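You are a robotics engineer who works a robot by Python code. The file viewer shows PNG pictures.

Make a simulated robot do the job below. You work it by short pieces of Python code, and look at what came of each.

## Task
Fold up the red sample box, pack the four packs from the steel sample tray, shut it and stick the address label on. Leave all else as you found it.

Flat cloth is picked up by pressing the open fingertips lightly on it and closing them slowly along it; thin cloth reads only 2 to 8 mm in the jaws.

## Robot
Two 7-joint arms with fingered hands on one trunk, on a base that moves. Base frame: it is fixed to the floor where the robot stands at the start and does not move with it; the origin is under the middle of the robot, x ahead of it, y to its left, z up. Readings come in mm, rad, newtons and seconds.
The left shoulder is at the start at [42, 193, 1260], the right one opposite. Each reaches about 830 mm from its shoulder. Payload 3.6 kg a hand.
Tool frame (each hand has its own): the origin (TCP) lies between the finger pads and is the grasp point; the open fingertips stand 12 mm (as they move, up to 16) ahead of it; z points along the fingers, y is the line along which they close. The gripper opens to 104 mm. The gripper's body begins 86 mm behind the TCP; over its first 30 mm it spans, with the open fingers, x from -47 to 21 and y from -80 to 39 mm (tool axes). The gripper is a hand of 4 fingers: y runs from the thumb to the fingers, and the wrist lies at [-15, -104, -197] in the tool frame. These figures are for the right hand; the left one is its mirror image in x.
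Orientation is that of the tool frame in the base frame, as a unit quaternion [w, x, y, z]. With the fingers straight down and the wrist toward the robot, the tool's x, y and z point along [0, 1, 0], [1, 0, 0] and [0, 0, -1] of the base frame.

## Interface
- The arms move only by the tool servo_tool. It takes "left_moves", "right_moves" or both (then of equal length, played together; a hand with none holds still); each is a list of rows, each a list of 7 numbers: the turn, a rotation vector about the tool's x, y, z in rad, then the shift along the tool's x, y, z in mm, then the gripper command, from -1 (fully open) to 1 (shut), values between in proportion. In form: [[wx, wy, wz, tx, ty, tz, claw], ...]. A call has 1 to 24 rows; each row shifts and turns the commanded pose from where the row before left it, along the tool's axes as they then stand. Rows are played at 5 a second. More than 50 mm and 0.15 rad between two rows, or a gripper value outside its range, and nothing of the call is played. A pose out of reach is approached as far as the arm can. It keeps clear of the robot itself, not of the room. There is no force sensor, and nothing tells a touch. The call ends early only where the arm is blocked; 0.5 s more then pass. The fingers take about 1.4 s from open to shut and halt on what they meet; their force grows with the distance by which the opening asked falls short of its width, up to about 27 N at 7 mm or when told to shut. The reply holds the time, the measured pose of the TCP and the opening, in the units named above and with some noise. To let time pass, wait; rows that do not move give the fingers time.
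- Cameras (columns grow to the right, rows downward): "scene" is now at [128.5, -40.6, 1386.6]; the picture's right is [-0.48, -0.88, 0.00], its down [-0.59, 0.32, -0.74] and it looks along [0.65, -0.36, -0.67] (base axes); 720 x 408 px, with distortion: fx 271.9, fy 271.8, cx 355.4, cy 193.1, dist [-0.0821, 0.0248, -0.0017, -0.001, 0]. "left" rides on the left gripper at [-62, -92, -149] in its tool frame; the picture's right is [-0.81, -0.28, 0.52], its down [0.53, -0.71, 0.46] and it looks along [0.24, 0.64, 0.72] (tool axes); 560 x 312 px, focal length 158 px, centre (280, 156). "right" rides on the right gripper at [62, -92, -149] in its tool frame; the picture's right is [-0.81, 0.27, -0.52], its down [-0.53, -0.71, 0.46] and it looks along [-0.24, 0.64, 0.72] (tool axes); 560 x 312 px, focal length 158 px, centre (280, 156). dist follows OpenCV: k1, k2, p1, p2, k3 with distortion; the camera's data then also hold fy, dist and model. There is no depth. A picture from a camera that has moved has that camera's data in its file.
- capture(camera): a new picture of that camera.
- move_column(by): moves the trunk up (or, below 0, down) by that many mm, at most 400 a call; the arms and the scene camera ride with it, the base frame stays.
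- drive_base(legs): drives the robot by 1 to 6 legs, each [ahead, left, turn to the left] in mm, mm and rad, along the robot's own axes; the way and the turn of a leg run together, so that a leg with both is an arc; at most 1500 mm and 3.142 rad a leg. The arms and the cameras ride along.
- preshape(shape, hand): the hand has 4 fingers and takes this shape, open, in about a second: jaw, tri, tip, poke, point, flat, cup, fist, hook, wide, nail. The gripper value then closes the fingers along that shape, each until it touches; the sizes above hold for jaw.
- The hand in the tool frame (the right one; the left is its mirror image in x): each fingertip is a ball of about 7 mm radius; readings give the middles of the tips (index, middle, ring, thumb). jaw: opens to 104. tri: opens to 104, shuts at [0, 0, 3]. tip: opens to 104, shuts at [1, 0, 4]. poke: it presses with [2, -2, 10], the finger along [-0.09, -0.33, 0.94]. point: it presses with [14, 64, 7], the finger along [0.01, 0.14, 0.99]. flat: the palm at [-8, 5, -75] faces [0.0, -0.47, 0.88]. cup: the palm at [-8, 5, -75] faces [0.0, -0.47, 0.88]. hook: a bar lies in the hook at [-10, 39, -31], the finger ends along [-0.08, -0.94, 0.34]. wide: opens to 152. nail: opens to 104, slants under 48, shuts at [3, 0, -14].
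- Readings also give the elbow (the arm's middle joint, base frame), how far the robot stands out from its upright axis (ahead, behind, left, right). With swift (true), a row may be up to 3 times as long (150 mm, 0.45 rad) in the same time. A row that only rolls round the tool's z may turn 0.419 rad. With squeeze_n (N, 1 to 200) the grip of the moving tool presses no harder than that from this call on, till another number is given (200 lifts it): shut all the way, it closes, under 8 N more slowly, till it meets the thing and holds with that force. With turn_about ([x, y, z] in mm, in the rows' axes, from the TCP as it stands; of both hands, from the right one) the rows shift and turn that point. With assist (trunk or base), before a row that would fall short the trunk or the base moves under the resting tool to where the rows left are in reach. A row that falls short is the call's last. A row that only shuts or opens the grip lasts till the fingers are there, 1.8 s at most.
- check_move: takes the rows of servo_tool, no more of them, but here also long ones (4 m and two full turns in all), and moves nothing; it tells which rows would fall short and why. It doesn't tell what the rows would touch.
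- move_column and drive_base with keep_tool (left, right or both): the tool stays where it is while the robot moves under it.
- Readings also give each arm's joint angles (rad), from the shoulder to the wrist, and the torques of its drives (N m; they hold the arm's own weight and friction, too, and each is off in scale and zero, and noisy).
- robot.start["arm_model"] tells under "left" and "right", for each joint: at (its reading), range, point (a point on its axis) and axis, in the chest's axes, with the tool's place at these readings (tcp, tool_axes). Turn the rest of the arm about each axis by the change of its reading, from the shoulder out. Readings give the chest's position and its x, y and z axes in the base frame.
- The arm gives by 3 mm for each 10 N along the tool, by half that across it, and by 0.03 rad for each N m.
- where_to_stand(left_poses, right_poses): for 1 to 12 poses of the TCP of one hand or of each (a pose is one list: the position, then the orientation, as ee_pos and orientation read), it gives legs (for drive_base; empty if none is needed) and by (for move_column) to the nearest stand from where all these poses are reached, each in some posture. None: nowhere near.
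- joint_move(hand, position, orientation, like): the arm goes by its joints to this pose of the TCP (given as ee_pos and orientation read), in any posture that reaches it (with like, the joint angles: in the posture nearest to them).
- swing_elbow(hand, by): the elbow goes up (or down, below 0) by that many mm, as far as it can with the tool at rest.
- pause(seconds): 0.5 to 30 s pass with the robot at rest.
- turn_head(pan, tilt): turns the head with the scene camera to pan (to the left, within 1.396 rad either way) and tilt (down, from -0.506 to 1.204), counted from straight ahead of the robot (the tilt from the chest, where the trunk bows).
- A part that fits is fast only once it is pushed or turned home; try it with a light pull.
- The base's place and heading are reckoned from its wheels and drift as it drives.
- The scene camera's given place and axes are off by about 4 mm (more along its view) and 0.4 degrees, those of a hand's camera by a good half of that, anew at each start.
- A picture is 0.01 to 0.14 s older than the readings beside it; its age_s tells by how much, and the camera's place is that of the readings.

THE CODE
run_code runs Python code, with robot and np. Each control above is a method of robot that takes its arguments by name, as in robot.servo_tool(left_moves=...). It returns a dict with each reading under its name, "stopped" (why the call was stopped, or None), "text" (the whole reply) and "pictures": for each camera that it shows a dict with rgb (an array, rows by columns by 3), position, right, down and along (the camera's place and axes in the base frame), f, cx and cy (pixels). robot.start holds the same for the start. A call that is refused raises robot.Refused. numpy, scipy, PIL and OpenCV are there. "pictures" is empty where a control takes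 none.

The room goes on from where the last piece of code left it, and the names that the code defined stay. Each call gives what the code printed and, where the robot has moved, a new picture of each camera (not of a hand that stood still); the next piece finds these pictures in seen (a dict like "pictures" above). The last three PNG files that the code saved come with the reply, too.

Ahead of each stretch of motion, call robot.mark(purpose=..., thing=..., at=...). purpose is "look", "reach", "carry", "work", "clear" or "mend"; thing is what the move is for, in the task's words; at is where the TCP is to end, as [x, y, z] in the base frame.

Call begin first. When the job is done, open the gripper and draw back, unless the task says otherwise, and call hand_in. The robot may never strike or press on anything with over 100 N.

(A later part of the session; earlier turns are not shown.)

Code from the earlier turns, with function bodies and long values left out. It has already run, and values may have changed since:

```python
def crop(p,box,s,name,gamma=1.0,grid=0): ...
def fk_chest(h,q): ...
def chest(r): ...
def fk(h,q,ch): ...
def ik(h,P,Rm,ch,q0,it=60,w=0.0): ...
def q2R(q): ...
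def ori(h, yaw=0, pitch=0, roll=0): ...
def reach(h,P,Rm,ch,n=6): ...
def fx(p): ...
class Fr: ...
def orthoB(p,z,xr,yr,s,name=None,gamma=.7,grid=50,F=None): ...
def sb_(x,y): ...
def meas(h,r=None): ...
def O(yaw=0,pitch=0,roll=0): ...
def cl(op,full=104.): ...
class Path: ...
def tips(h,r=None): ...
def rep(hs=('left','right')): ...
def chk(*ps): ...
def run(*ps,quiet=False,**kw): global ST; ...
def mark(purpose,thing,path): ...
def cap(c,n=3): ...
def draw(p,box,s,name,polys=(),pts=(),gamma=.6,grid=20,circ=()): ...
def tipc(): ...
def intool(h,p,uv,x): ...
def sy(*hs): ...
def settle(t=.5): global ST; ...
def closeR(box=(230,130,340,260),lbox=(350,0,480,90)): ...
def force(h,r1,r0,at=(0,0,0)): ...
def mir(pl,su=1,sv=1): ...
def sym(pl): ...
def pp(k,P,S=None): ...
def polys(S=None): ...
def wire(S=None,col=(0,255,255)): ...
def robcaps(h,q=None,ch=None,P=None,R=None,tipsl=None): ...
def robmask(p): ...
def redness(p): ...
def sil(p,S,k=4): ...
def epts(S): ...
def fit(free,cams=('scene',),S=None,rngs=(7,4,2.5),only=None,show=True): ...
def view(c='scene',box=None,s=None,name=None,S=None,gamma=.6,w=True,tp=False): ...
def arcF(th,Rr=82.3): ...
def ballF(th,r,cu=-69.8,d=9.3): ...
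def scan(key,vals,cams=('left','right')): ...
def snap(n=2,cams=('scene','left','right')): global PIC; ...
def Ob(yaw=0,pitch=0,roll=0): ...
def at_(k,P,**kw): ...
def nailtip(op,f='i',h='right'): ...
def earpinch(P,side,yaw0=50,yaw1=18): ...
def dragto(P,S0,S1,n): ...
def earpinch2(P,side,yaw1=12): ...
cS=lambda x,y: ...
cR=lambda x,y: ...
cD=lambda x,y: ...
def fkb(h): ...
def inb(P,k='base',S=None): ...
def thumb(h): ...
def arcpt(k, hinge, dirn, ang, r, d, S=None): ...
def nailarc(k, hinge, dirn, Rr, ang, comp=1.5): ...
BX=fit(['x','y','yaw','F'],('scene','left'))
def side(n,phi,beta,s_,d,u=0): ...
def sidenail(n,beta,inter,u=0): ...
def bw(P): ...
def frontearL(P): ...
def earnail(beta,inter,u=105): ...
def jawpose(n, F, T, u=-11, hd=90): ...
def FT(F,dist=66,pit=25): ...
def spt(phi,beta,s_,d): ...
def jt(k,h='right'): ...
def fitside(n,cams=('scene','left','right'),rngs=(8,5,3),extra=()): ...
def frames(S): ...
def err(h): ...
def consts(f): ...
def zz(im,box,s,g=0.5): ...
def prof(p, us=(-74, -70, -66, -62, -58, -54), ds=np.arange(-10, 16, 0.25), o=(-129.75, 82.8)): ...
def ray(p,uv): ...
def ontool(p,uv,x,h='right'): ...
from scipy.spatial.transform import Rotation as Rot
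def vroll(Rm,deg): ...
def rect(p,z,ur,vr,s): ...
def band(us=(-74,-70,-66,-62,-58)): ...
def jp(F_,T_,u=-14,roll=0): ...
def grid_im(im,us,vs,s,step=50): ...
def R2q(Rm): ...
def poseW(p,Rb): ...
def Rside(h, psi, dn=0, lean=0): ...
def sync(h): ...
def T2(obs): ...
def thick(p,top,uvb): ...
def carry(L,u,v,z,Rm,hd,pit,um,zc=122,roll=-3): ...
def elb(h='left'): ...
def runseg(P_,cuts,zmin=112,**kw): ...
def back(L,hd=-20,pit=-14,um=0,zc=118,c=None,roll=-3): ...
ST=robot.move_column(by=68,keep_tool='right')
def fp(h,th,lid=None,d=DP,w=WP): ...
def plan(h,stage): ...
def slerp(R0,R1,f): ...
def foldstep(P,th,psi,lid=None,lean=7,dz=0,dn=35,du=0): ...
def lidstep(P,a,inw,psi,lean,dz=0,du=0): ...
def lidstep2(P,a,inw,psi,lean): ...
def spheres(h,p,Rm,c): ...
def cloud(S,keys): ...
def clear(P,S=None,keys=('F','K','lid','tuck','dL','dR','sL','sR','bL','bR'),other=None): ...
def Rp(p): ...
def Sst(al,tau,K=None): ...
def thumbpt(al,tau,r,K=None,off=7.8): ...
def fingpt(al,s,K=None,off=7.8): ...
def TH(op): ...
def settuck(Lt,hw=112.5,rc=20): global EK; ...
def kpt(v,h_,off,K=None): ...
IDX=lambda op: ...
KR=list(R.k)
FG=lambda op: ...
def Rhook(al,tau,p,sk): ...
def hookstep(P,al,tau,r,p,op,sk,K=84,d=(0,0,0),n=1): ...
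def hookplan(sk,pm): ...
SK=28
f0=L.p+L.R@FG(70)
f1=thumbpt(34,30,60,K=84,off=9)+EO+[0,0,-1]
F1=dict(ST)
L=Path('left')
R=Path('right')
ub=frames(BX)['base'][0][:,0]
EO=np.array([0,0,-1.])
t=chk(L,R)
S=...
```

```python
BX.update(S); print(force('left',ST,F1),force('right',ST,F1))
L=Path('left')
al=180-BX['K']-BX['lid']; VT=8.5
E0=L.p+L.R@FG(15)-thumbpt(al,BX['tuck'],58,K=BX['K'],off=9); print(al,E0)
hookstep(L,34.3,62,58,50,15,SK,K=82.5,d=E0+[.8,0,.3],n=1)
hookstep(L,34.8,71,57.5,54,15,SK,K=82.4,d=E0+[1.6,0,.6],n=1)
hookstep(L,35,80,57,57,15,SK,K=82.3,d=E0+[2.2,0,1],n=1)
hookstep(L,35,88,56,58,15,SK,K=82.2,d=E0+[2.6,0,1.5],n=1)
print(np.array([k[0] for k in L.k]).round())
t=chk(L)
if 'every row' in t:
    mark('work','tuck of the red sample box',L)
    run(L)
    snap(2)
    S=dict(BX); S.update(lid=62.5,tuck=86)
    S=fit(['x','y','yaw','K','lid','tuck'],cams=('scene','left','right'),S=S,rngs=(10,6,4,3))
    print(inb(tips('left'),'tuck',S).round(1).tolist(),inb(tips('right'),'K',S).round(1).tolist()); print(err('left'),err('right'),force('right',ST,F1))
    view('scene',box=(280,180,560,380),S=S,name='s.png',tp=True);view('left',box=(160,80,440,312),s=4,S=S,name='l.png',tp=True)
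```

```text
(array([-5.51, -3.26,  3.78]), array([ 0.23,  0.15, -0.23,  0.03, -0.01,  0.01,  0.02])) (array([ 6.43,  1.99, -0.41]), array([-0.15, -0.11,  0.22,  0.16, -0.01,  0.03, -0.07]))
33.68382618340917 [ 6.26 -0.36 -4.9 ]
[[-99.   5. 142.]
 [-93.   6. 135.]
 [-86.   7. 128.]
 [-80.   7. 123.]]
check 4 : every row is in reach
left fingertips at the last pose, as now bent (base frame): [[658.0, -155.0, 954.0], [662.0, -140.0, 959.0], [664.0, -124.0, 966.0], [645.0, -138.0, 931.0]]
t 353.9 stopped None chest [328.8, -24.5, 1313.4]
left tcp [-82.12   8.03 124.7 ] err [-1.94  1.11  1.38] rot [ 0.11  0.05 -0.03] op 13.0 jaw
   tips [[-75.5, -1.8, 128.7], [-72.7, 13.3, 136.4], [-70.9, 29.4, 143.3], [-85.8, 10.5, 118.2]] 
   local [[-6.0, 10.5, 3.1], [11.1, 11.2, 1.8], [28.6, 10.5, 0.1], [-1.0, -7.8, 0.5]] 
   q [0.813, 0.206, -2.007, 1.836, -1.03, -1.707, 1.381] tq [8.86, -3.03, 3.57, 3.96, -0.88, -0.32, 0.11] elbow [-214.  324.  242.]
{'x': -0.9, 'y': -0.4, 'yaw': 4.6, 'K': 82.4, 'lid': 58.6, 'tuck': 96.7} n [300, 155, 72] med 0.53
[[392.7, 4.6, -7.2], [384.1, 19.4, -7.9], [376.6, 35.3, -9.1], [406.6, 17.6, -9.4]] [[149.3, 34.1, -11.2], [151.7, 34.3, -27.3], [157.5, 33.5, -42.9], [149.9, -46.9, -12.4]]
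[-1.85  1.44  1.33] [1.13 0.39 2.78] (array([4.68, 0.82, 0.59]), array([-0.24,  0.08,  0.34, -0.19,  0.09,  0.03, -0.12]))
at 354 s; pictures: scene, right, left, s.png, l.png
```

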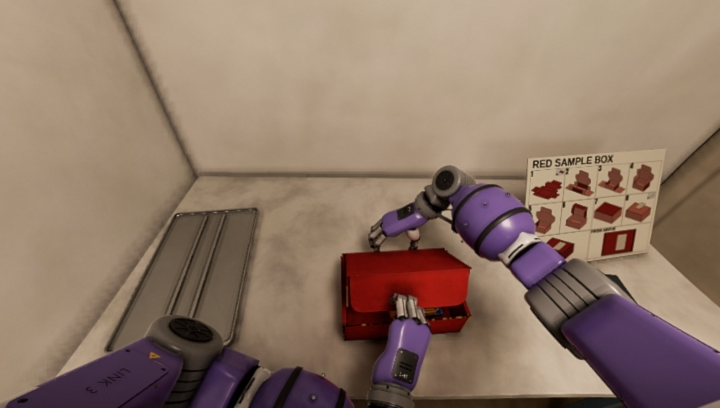

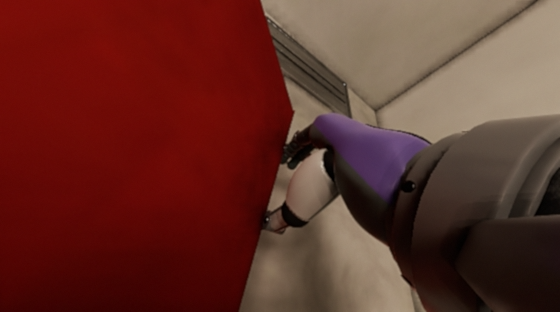

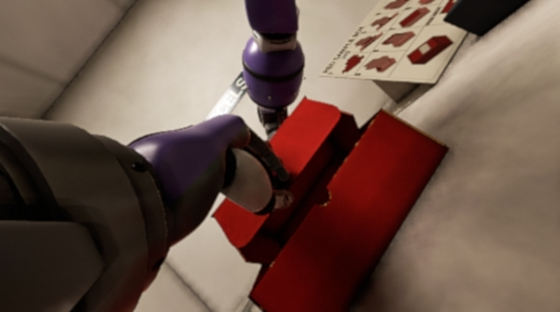

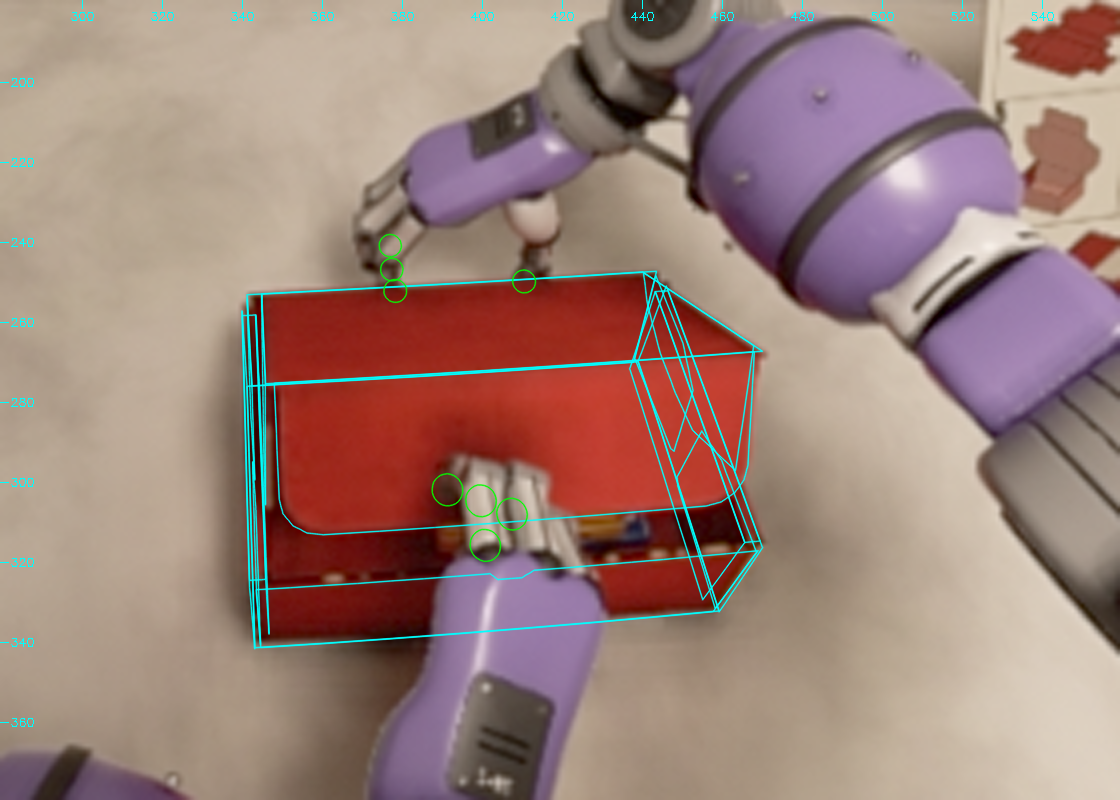

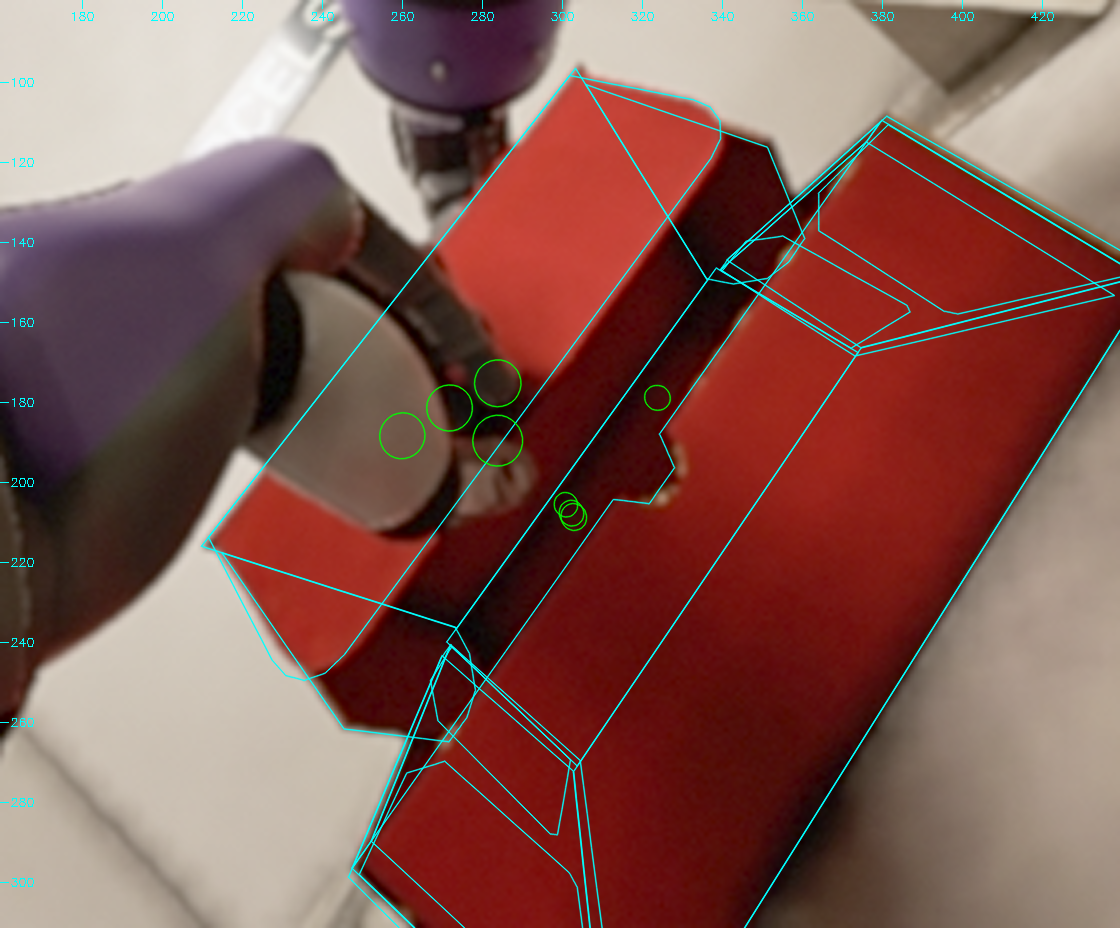

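```python
BX.update(S)
r=robot.capture(camera='left'); print({k:r[k] for k in r if k not in('pictures','text')})
snap(2)
S=fit(['x','y','yaw','K','lid','tuck'],cams=('scene','left','right'),rngs=(6,4,3))
S1=fit(['lid','tuck'],cams=('left',),S=S,rngs=(6,4,3)); S1=fit(['lid','tuck'],cams=('scene',),S=S,rngs=(6,4,3))
crop(PIC['left'],(220,130,340,240),9,'l.png',gamma=.5,grid=10)
```

```text
{'stopped': None, 'taken': ''}
{'x': -1.0, 'y': -0.7, 'yaw': 4.8, 'K': 82.3, 'lid': 58.5, 'tuck': 97.5} n [295, 159, 73] med 0.49
{'lid': 58.9, 'tuck': 98.8} n [161] med 0.71
{'lid': 58.5, 'tuck': 94.3} n [296] med 0.34
at 354 s; pictures: l.png
```

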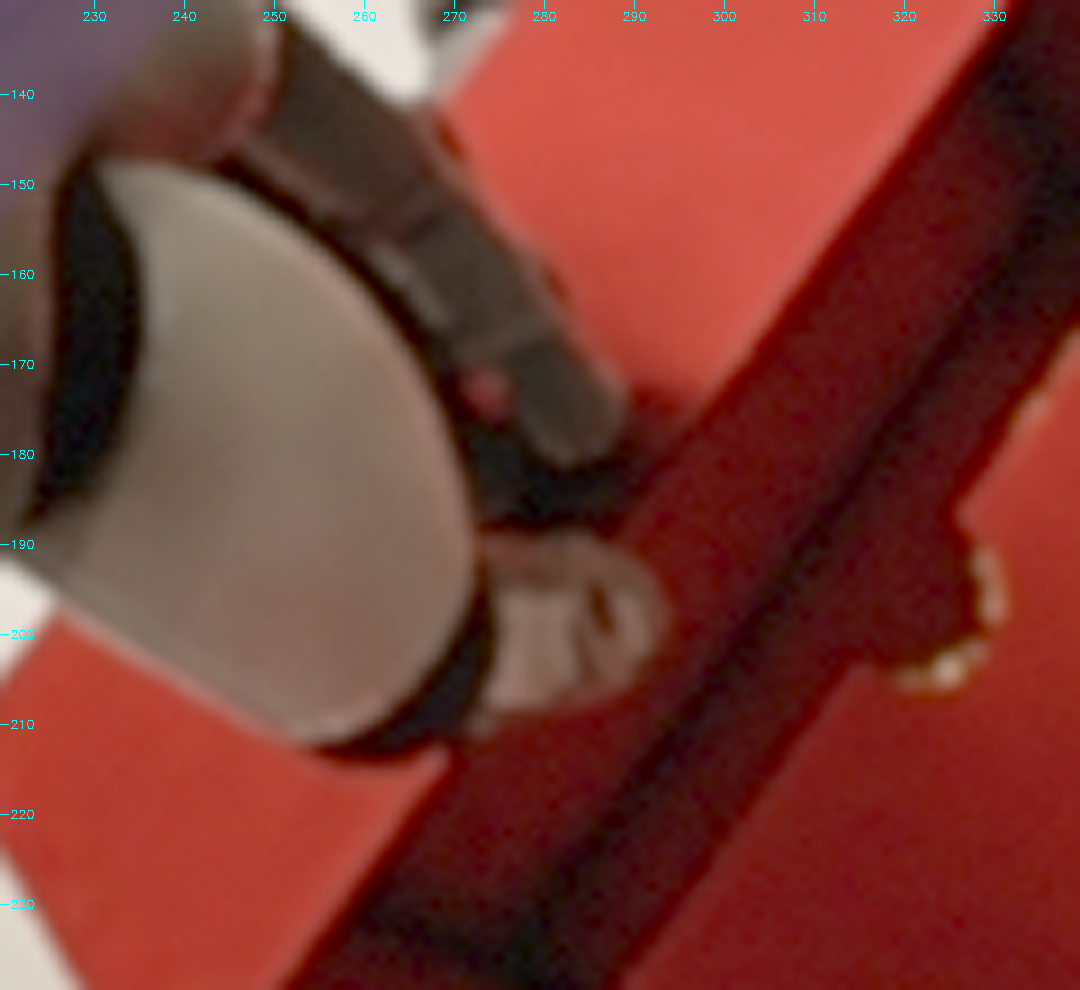

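```python
BX.update(x=-1,y=-.5,yaw=4.7,K=82.4,lid=58.5,tuck=96.5)
VT=8.5
L=Path('left'); R=Path('right'); RH=L.R.copy()
MID=lambda op: np.array([11.1,op/2+7,4.0])
E0=L.p+L.R@MID(15)-thumbpt(39.1,96.5,60,K=82.4,off=8); print(E0)
def low(P,al,tau,r,op,n=1,d=(0,0,0)): P.to(thumbpt(al,tau,r,K=82.4,off=8)+E0+np.array(d,float),RH,cl(op),at=MID(op),n=n)
low(L,37,98,59.6,22,d=(0,0,-.5)); low(L,34.5,99.5,59.1,32,d=(0,0,-1)); low(L,32,101,58.6,42,d=(0,0,-1.5))
K3=list(L.k)
low(L,29,102,58.1,52,d=(0,0,-1.5)); low(L,26.5,102,57.8,52,d=(0,0,-1.5)); low(L,24,102,57.5,52,d=(0,0,-1.5))
clear(L,keys=('F',),other=R); t=chk(L)
print([inb(p+Rm@TH((1-c)*52)).round().tolist() for p,Rm,c in L.k], min((lambda X:(X[0][:,2]-X[1]).min())(spheres('left',*k)) for k in L.k))
if 'every row' in t:
    L.k=K3; L.p,L.R,L.c=K3[-1]
    mark('work','lid of the red sample box',L)
    run(L)
    snap(2)
    S=dict(BX); S.update(lid=65,tuck=100)
    S=fit(['x','y','yaw','K','lid','tuck'],cams=('scene','left','right'),S=S,rngs=(10,6,4,3))
    print(inb(tips('left'),'tuck',S).round(1).tolist(),inb(tips('right'),'K',S).round(1).tolist()); print(err('left'),err('right'),force('right',ST,F1)); print('tip',inb(pp('tuck',(401.5,0),S),'base',S))
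    view('scene',box=(280,180,560,380),S=S,name='s.png',tp=True);view('left',box=(160,80,440,312),s=4,S=S,name='l.png',tp=True)
```

```text
[ 4.17  8.69 -1.52]
0 [-82.   8. 114.] op 22 F 8 sph 15  other 129
1 [-85.  10. 102.] op 32 F 2 sph 15  other 134
2 [-88.  13.  90.] op 42 F 7 sph 15  other 140
3 [-91.  15.  78.] op 52 F 13 sph 15  other 143
4 [-91.  15.  71.] op 52 F 10 sph 0  other 145
5 [-92.  15.  64.] op 52 F 7 sph 0  other 146
check 6 : every row is in reach
left fingertips at the last pose, as now bent (base frame): [[648.0, -147.0, 894.0], [652.0, -131.0, 899.0], [655.0, -117.0, 909.0], [635.0, -127.0, 874.0]]
[[-87.0, 24.0, 96.0], [-92.0, 29.0, 81.0], [-97.0, 34.0, 65.0], [-102.0, 38.0, 49.0], [-102.0, 38.0, 42.0], [-103.0, 38.0, 36.0]] 30.268273211618215
t 355.3 stopped None chest [329.3, -24.4, 1313.0]
left tcp [-88.66  13.32  89.8 ] err [-0.92  0.74 -0.25] rot [ 0.22 -0.18  0.38] op 43.4 jaw
   tips [[-72.5, -4.3, 107.5], [-66.7, 7.9, 117.1], [-68.5, 26.4, 123.1], [-101.0, 25.9, 65.9]] 
   local [[-6.1, 28.9, 3.4], [9.8, 33.9, 3.7], [28.4, 29.6, -0.3], [-0.1, -29.5, 2.9]] 
   q [0.726, 0.215, -1.988, 1.724, -1.107, -1.653, 1.443] tq [7.62, -3.26, 3.39, 4.84, -0.62, -0.06, 0.2] elbow [-235.  327.  223.]
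{'x': -1.4, 'y': -0.6, 'yaw': 5.0, 'K': 82.8, 'lid': 58.2, 'tuck': 105.3} n [310, 140, 73] med 0.49
[[408.8, 2.5, -5.4], [397.2, 14.2, -3.0], [391.8, 32.8, -5.6], [457.1, 35.0, -12.2]] [[149.0, 33.7, -12.0], [151.4, 33.8, -28.1], [157.0, 33.0, -43.7], [150.0, -47.9, -13.3]]
[-0.91  0.66  0.31] [0.88 0.33 2.71] (array([3.68, 1.08, 0.32]), array([-0.22,  0.31,  0.01,  0.16,  0.07,  0.01, -0.09]))
tip [-63.3    0.   110.67]
at 355 s; pictures: scene, left, s.png, l.png
```

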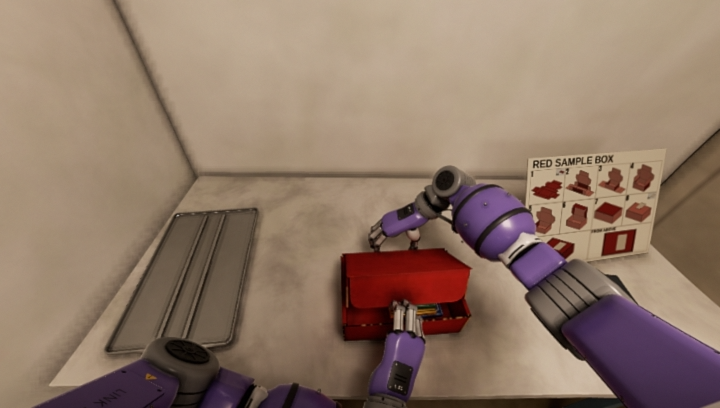

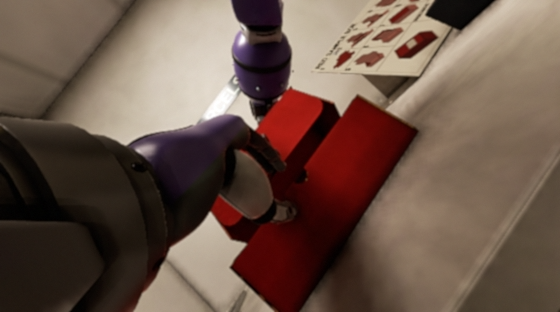

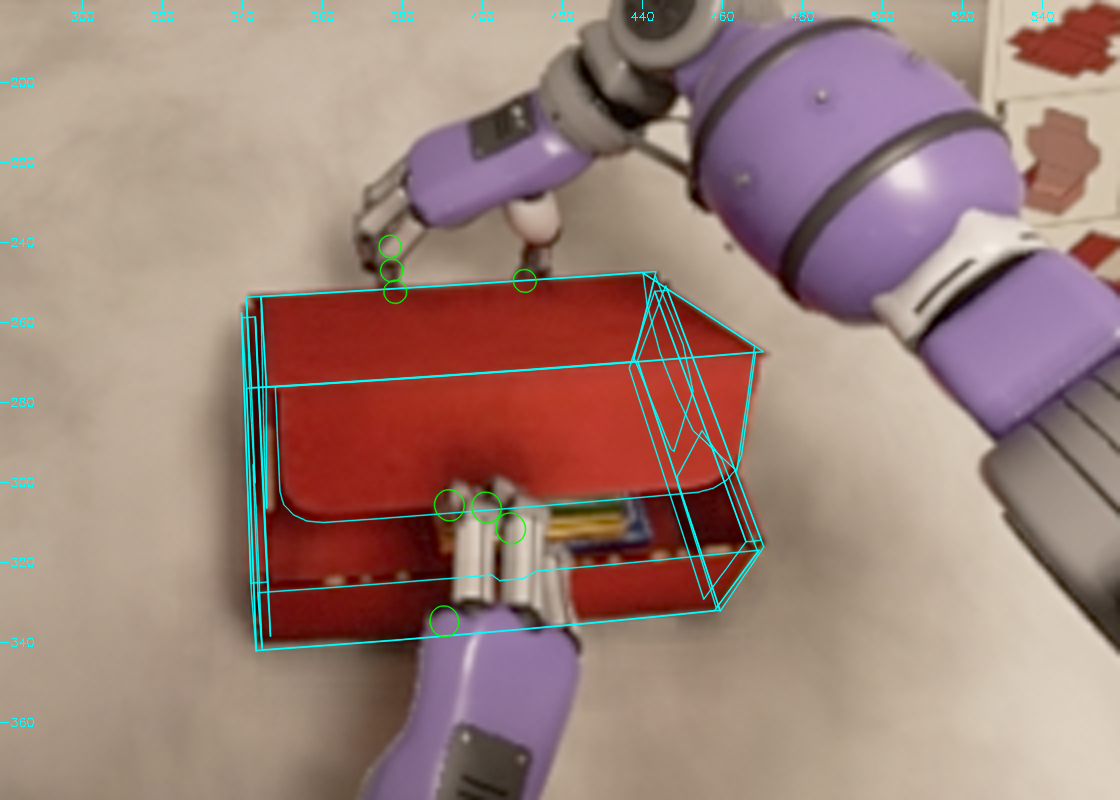

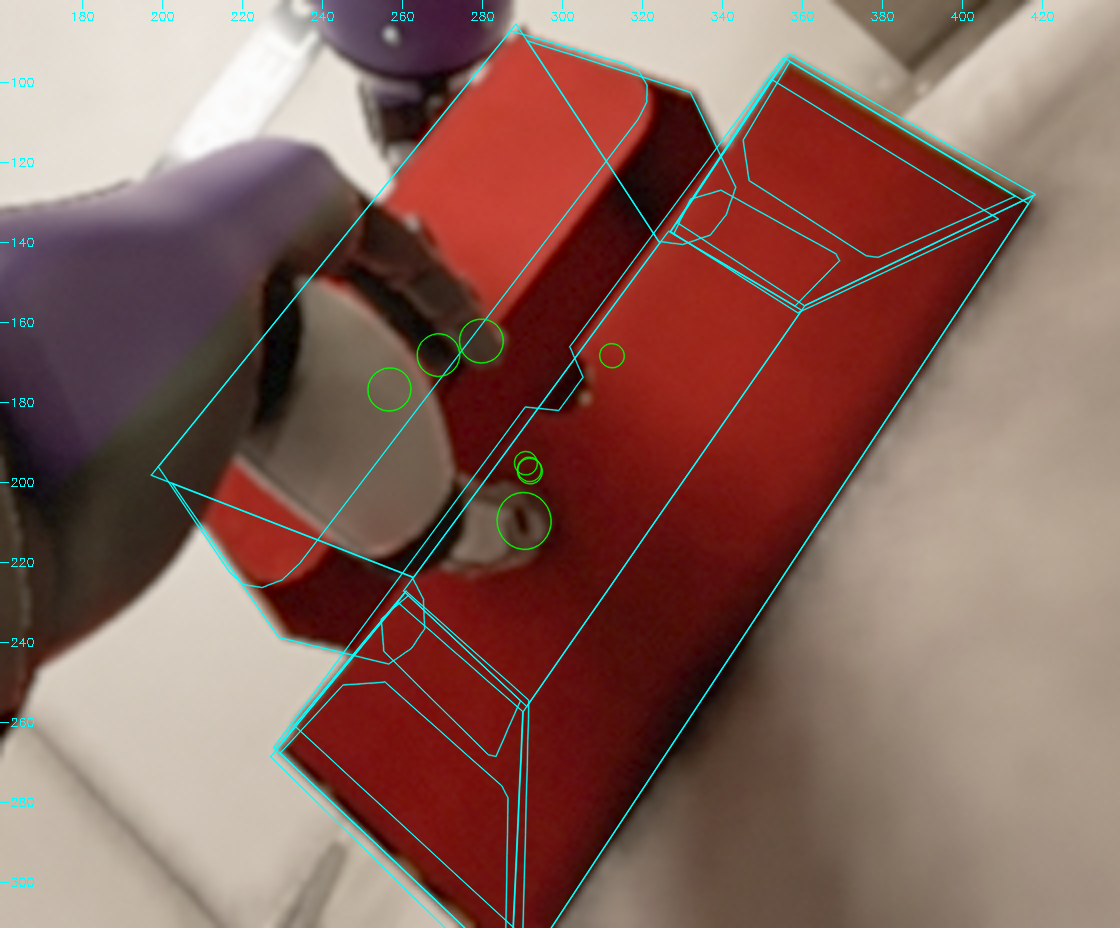

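```python
BX.update(x=-1.2,y=-.5,yaw=4.9,K=82.6,lid=58.3,tuck=105)
VT=15.
L=Path('left'); R=Path('right')
def Rps(p,sk): return Rot.from_rotvec(np.array([np.sin(np.radians(p)),0,-np.cos(np.radians(p))])*np.radians(sk)).as_matrix()@Rp(p)
print(np.degrees(Rot.from_matrix(L.R.T@Rps(58,28)).as_rotvec()))
al=39.1
def mpt(tau,r,off=8): return thumbpt(al,tau,r,K=82.6,off=off)
print(L.p+L.R@MID(42),mpt(105,74,5))
L.to(mpt(95,69,6),Rps(53,28),at=MID(42),n=1)
L.to(mpt(83,63),Rps(46,28),at=MID(42),n=1)
L.to(mpt(70,57),Rps(39,28),at=MID(42),n=1)
L.to(mpt(57,48),Rps(32,27),cl(48),at=MID(48),n=1)
L.to(mpt(50,30,12),Rps(26,23),cl(56),at=MID(56),n=1)
L.to(mpt(50,8,17),Rps(21,17),cl(64),at=MID(64),n=1)
VT=4.
L.to(mpt(50,72,13),Rps(16,11),cl(70),at=TH(70),n=1)
L.to(mpt(50,60,11),Rps(13,5),cl(70),at=TH(70),n=1)
L.to(mpt(52,56,10),Rps(12,0),cl(70),at=TH(70),n=1)
for S_ in (Sst(al,50,82.6),Sst(al,62,82.6)):
    print([inb(p+Rm@TH((1-c)*52),'tuck',S_).round().tolist() for p,Rm,c in L.k])
clear(L,S=Sst(al,52,82.6),keys=('F','lid','tuck'),other=R); t=chk(L)
a=np.array(L.rows()); print(np.linalg.norm(a[:,:3],axis=1).round(2),np.linalg.norm(a[:,3:6],axis=1).round())
```

```text
[-1.44  2.66  0.16]
[-68.13  10.85 113.2 ] [-68.27   8.81 118.56]
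[[417.0, 32.0, 82.0], [425.0, 32.0, 60.0], [428.0, 32.0, 38.0], [429.0, 34.0, 20.0], [420.0, 33.0, 6.0], [409.0, 27.0, -4.0], [395.0, 4.0, -13.0], [383.0, 4.0, -11.0], [379.0, 4.0, -8.0]]
[[432.0, 32.0, 61.0], [436.0, 32.0, 37.0], [434.0, 32.0, 16.0], [431.0, 34.0, -2.0], [419.0, 33.0, -14.0], [406.0, 27.0, -21.0], [391.0, 4.0, -28.0], [379.0, 4.0, -23.0], [376.0, 4.0, -20.0]]
0 [-98.  10. 108.] op 42 tuck -9 sph 12  other 137
1 [-108.    9.  127.] op 42 tuck -7 sph 11  other 134
2 [-112.    8.  145.] op 42 tuck -4 sph 10  other 129
3 [-111.    9.  162.] op 48 tuck -5 sph 0  other 121
4 [-100.   10.  177.] op 56 tuck 5 sph 0  other 106
5 [-84.   8. 188.] op 64 tuck 3 sph 15  other 90
6 [-65. -10. 198.] op 70 tuck 9 sph 15  other 64
7 [-52.  -5. 196.] op 70 tuck 7 sph 15  other 63
8 [-48.  -0. 193.] op 70 tuck 4 sph 15  other 68
check 9 : every row is in reach
left fingertips at the last pose, as now bent (base frame): [[710.0, -161.0, 1018.0], [717.0, -145.0, 1019.0], [711.0, -127.0, 1022.0], [654.0, -154.0, 1007.0]]
[0.05 0.13 0.13 0.13 0.13 0.14 0.14 0.12 0.09] [21. 21. 19. 17. 19. 19. 28. 14.  7.]
at 355 s; pictures: scene
```

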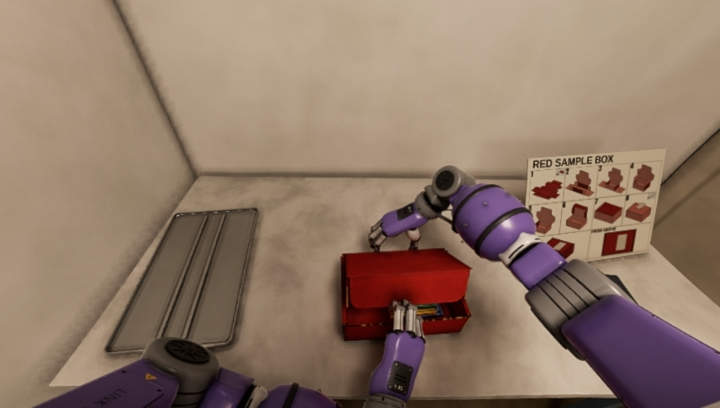

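```python
L=Path('left')
VT=15.; L.to(mpt(95,69,6),Rps(53,28),at=MID(42),n=1)
VT=14.; L.to(mpt(83,63),Rps(46,28),at=MID(42),n=1)
VT=12.; L.to(mpt(70,57),Rps(39,28),at=MID(42),n=1)
VT=9.; L.to(mpt(57,48),Rps(32,27),cl(48),at=MID(48),n=1)
VT=6.; L.to(mpt(50,32,13),Rps(25,24),cl(56),at=MID(56),n=1)
VT=4.; L.to(mpt(50,11,20),Rps(19,18),cl(64),at=MID(64),n=1)
VT=11.; L.to(mpt(50,74,15),Rps(15,12),cl(70),at=TH(70),n=1)
VT=6.; L.to(mpt(50,62,12),Rps(13,5),cl(70),at=TH(70),n=1)
VT=4.; L.to(mpt(52,56,10),Rps(12,0),cl(70),at=TH(70),n=1)
print([inb(p+Rm@TH((1-c)*52),'tuck',Sst(al,50,82.6)).round().tolist() for p,Rm,c in L.k])
t=chk(L)
if 'every row' in t:
    mark('mend','tuck of the red sample box',L)
    run(L)
    snap(2)
    S=dict(BX); S.update(tuck=56)
    S=fit(['x','y','yaw','K','lid','tuck'],cams=('scene','left','right'),S=S,rngs=(12,8,4,3))
    print(inb(tips('left'),'tuck',S).round(1).tolist(),inb(tips('left'),'lid',S).round(1).tolist(),inb(tips('right'),'K',S).round(1).tolist()); print(err('left'),err('right'),force('right',ST,F1))
    view('scene',box=(280,180,560,380),S=S,name='s.png',tp=True);view('left',box=(160,60,480,312),s=4,S=S,name='l.png',tp=True)
```

```text
[[417.0, 32.0, 82.0], [425.0, 31.0, 60.0], [428.0, 29.0, 38.0], [429.0, 28.0, 20.0], [422.0, 25.0, 4.0], [412.0, 18.0, -10.0], [397.0, 11.0, -15.0], [385.0, 6.0, -12.0], [379.0, 4.0, -8.0]]
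check 9 : every row is in reach
left fingertips at the last pose, as now bent (base frame): [[710.0, -161.0, 1018.0], [717.0, -145.0, 1019.0], [711.0, -127.0, 1022.0], [654.0, -154.0, 1007.0]]
Traceback (most recent call last):
  File "code208", line 15, in <module>
    run(L)
    ~~~^^^
  File "code15", line 66, in run
    assert np.linalg.norm(a[:,3:6],axis=1).max()<=50*lim and np.linalg.norm(a[:,:3],axis=1).max()<=.15*lim,('row too long',np.linalg.norm(a[:,3:6],axis=1).max(),np.linalg.norm(a[:,:3],axis=1).max())
           ^^^^^^^^^^^^^^^^^^^^^^^^^^^^^^^^^^^^^^^^^^^^^^^^^^^^^^^^^^^^^^^^^^^^^^^^^^^^^^^^^^^^^^^^^^^^^^^
AssertionError: ('row too long', np.float64(21.087919663091462), np.float64(0.15248272269317445))
at 355 s; pictures: scene
```

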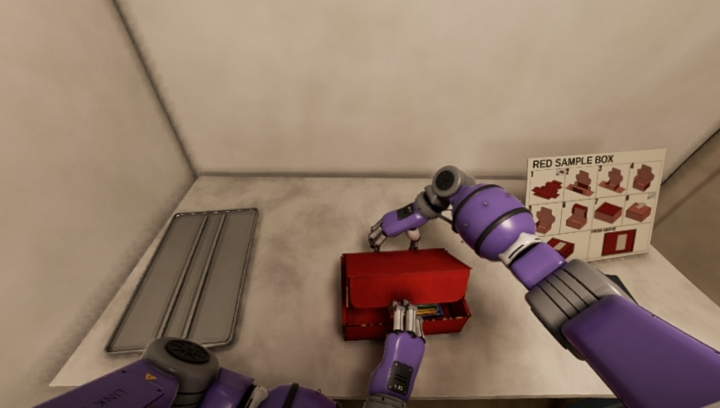

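```python
VT=4.; R5=Rps(19.6,18.6); L.k[5]=(mpt(50,11,20)-R5@MID(64),R5,cl(64))
a=np.array(L.rows()); print(np.linalg.norm(a[:,:3],axis=1).round(3))
mark('mend','tuck of the red sample box',L)
run(L)
snap(2)
S=dict(BX); S.update(tuck=56)
S=fit(['x','y','yaw','K','lid','tuck'],cams=('scene','left','right'),S=S,rngs=(12,8,4,3))
print(inb(tips('left'),'tuck',S).round(1).tolist(),inb(tips('left'),'lid',S).round(1).tolist(),inb(tips('right'),'K',S).round(1).tolist()); print(err('left'),err('right'),force('right',ST,F1))
view('scene',box=(280,180,560,380),S=S,name='s.png',tp=True);view('left',box=(160,60,480,312),s=4,S=S,name='l.png',tp=True)
```

```text
[0.05 0.12 0.13 0.13 0.14 0.14 0.14 0.13 0.09]
t 357.5 stopped None chest [329.3, -24.5, 1313.1]
left tcp [-47.37  -1.13 194.9 ] err [ 0.57 -0.64  2.01] rot [0.04 0.08 0.33] op 69.4 jaw
   tips [[-6.1, -3.3, 199.3], [-7.6, 12.7, 199.8], [-9.1, 30.5, 204.1], [-89.2, -4.1, 183.2]] 
   local [[-5.9, 40.9, 4.1], [10.1, 41.0, 3.7], [28.0, 42.0, -0.5], [0.8, -43.4, 2.8]] 
   q [0.679, -0.023, -1.201, 2.014, -0.342, -1.951, 1.114] tq [10.05, -7.64, 2.85, 5.48, -0.8, 0.36, 0.19] elbow [-228.  253.  227.]
{'x': 0.0, 'y': -0.8, 'yaw': 5.7, 'K': 85.2, 'lid': 52.8, 'tuck': 59.5} n [65, 221, 74] med 0.36
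[[298.1, -1.8, -1.3], [297.9, 14.2, -1.7], [296.3, 32.1, -5.7], [381.9, 5.5, -10.8]] [[311.5, -1.8, -22.1], [311.7, 14.2, -22.5], [314.4, 32.1, -25.9], [362.1, 5.5, 45.3]] [[145.7, 34.8, -12.8], [147.3, 34.6, -29.5], [152.2, 33.5, -45.3], [146.4, -47.0, -13.9]]
[ 0.95 -0.89  1.87] [0.11 1.11 1.14] (array([1.45, 0.44, 1.08]), array([-0.09,  0.01,  0.08,  0.08,  0.  ,  0.01, -0.03]))
at 358 s; pictures: scene, left, s.png, l.png
```

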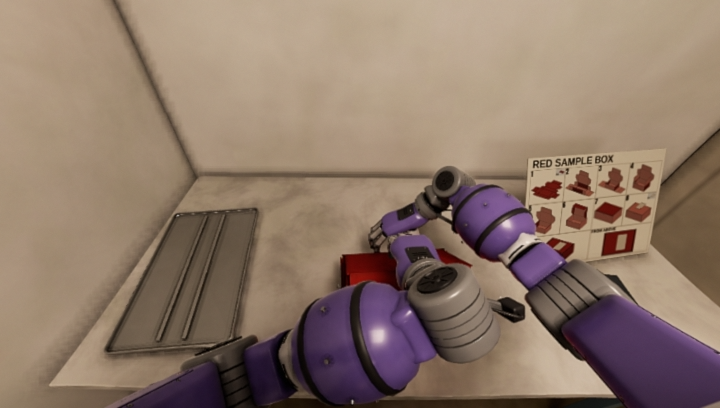

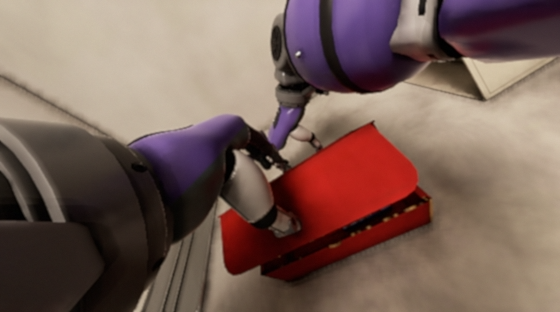

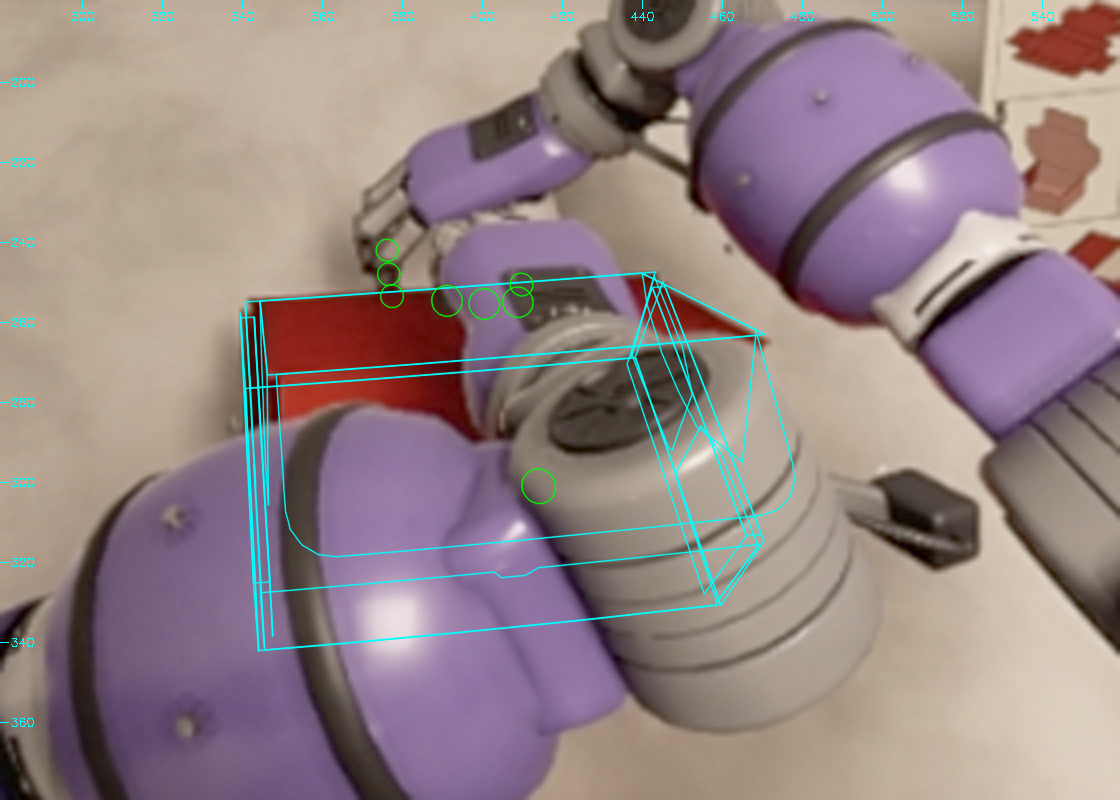

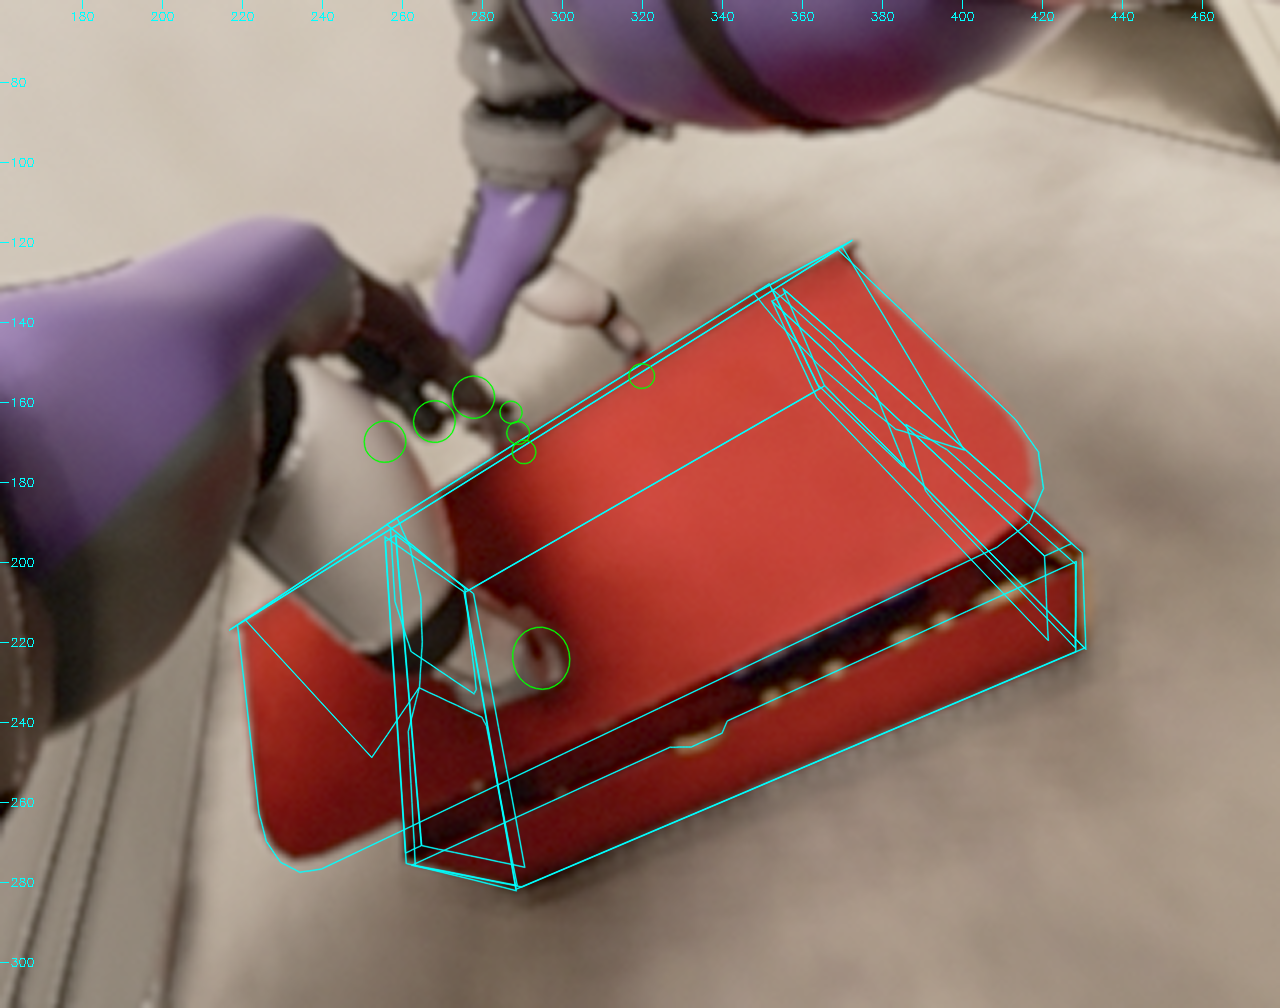

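```python
S=dict(BX); S.update(x=-.6,yaw=5.4,K=84,lid=55.5,tuck=63)
S=fit(['yaw','lid','tuck'],cams=('scene','left','right'),S=S,rngs=(5,3)); print(inb(tips('left'),'tuck',S).round(1).tolist())
BX.update(x=-.9,y=-.7,yaw=5.3,K=83); VT=4.
def straddle(P,al,tau,r,s,ot=4,of=6,K=82.8,n=1):
    Tc=thumbpt(al,tau,r,K=K,off=ot); Fc=fingpt(al,s,K=K,off=of); d=Fc-Tc; D=np.linalg.norm(d)
    p=np.degrees(np.arcsin(d[2]/D))+np.degrees(1.4/D); op=D-15.2
    P.to(Tc,Rp(p),cl(op),at=TH(op),n=n); return round(p,1),round(op,1)
L=Path('left'); R=Path('right'); EO=np.array([-.7,0,-1.5])
for al_,tau,r,p,op,off in ((40.3,67,55.5,12,70,8),(40.2,77,54,13,65,7),(40,87,52.5,14,60,6),(39.3,96,51.5,16,55,5)):
    L.to(thumbpt(al_,tau,r,K=83.5-(tau-67)/40,off=off)+EO,Rp(p),cl(op),at=TH(op),n=1)
    print(inb(L.p+L.R@FG(op),'lid',Sst(al_,tau,83)).round(1))
print(straddle(L,37,101,50,36)); print(straddle(L,33.5,102,50,36))
K3=list(L.k)
print(straddle(L,29,102,50,36)); print(straddle(L,25,102,50,36)); print(straddle(L,22,102,50,36))
clear(L,keys=('F',),other=R); t=chk(L); a=np.array(L.rows()); print(np.linalg.norm(a[:,:3],axis=1).round(3))
```

```text
{'yaw': 5.8, 'lid': 54.4, 'tuck': 57.7} n [63, 213, 73] med 0.41
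[[298.1, -2.2, -3.0], [297.8, 13.8, -3.4], [296.4, 31.7, -7.5], [382.0, 5.3, -10.5]]
[298.9   4.1 -16.6]
[292.5   4.1 -10.6]
[285.8   4.1  -6.3]
[280.6   4.1  -3.8]
(np.float64(25.7), np.float64(48.4))
(np.float64(29.9), np.float64(47.9))
(np.float64(34.4), np.float64(47.9))
(np.float64(38.4), np.float64(47.9))
(np.float64(41.4), np.float64(47.9))
0 [-44.  -1. 179.] op 70 F 78 sph 15  other 65
1 [-41.  -0. 170.] op 65 F 69 sph 15  other 64
2 [-36.   0. 162.] op 60 F 62 sph 15  other 64
3 [-32.   0. 155.] op 55 F 56 sph 15  other 65
4 [-34.   0. 153.] op 48 F 51 sph 15  other 68
5 [-38.  -0. 145.] op 48 F 42 sph 15  other 72
6 [-42.  -0. 135.] op 48 F 29 sph 15  other 77
7 [-45.  -1. 125.] op 48 F 19 sph 15  other 83
8 [-47.  -1. 118.] op 48 F 13 sph 16  other 88
check 9 : every row is in reach
left fingertips at the last pose, as now bent (base frame): [[716.0, -161.0, 965.0], [716.0, -144.0, 965.0], [714.0, -127.0, 969.0], [652.0, -153.0, 910.0]]
[0.01 0.02 0.02 0.04 0.17 0.07 0.08 0.07 0.05]
at 358 s; pictures: scene
```

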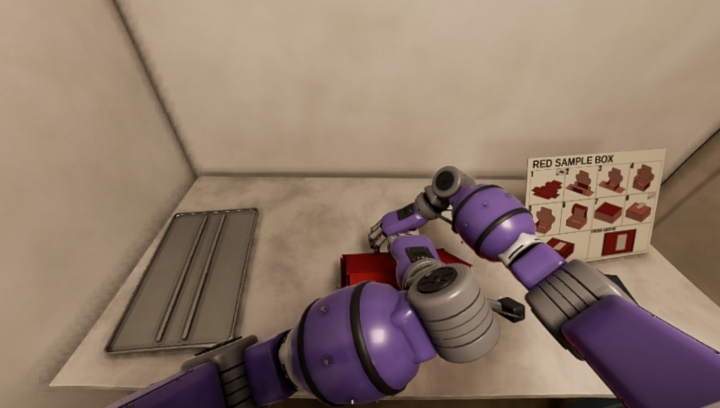

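```python
L=Path('left'); R=Path('right'); EO=np.array([-.7,0,-1.5])
for al_,tau,r,p,op,off in ((41.3,66,57,13,70,8),(41,77,55,15.5,65,7),(40.5,87,53,19,59,6),(39.5,95,51.5,22.5,53,5)):
    L.to(thumbpt(al_,tau,r,K=83.8-(tau-67)/35,off=off)+EO,Rp(p),cl(op),at=TH(op),n=1)
    print(inb(L.p+L.R@FG(op),'lid',Sst(al_,tau,83)).round(1))
print(straddle(L,37,101,50,36)); print(straddle(L,33.5,101.5,50,36))
t=chk(L)
if 'every row' in t:
    mark('work','tuck of the red sample box',L)
    run(L)
    snap(2)
    S=dict(BX); S.update(lid=63,tuck=100)
    S=fit(['x','y','yaw','K','lid','tuck'],cams=('scene','left','right'),S=S,rngs=(10,6,4,3))
    print(inb(tips('left'),'tuck',S).round(1).tolist(),inb(tips('left'),'lid',S).round(1).tolist()); print(err('left'),err('right'),force('right',ST,F1)); print('tip',inb(pp('tuck',(401.5,0),S),'base',S))
    view('scene',box=(280,180,560,380),S=S,name='s.png',tp=True);view('left',box=(160,60,480,312),s=4,S=S,name='l.png',tp=True)
```

```text
[303.    4.1 -17.3]
[296.8   4.1 -12.1]
[292.6   4.1  -8.9]
[289.7   4.1  -6.3]
(np.float64(25.7), np.float64(48.4))
(np.float64(29.5), np.float64(48.1))
check 6 : every row is in reach
left fingertips at the last pose, as now bent (base frame): [[729.0, -162.0, 984.0], [730.0, -145.0, 985.0], [729.0, -128.0, 989.0], [656.0, -153.0, 944.0]]
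t 359.2 stopped None chest [328.7, -24.5, 1313.1]
left tcp [-39.98   0.21 146.4 ] err [-2.28  0.31  1.48] rot [-0.03 -0.13  0.05] op 44.9 jaw
   tips [[-12.0, -3.4, 158.1], [-12.2, 13.6, 157.5], [-19.0, 29.8, 159.5], [-63.9, -3.2, 129.3]] 
   local [[-6.2, 29.7, 3.5], [10.7, 30.6, 4.6], [27.5, 27.0, 0.3], [-1.2, -29.4, 2.9]] 
   q [0.625, 0.08, -1.44, 1.894, -0.677, -1.747, 1.347] tq [8.61, -3.37, 3.36, 4.47, -1.06, -0.05, 0.11] elbow [-246.  280.  213.]
{'x': -0.1, 'y': -1.1, 'yaw': 5.4, 'K': 85.1, 'lid': 62.2, 'tuck': 108.5} n [251, 133, 77] med 0.38
[[326.7, -1.2, 35.1], [326.8, 15.7, 36.5], [326.2, 32.5, 30.9], [367.3, 3.8, -7.9]] [[288.6, -1.2, -7.6], [287.2, 15.7, -7.9], [292.6, 32.5, -6.7], [316.5, 3.8, 44.5]]
[-1.89  0.24  1.92] [-0.09  0.83  1.21] (array([1.58, 1.08, 0.53]), array([-0.39,  0.73, -0.07,  0.18,  0.12, -0.04, -0.01]))
tip [-64.48   0.    92.9 ]
at 360 s; pictures: scene, left, s.png, l.png
```

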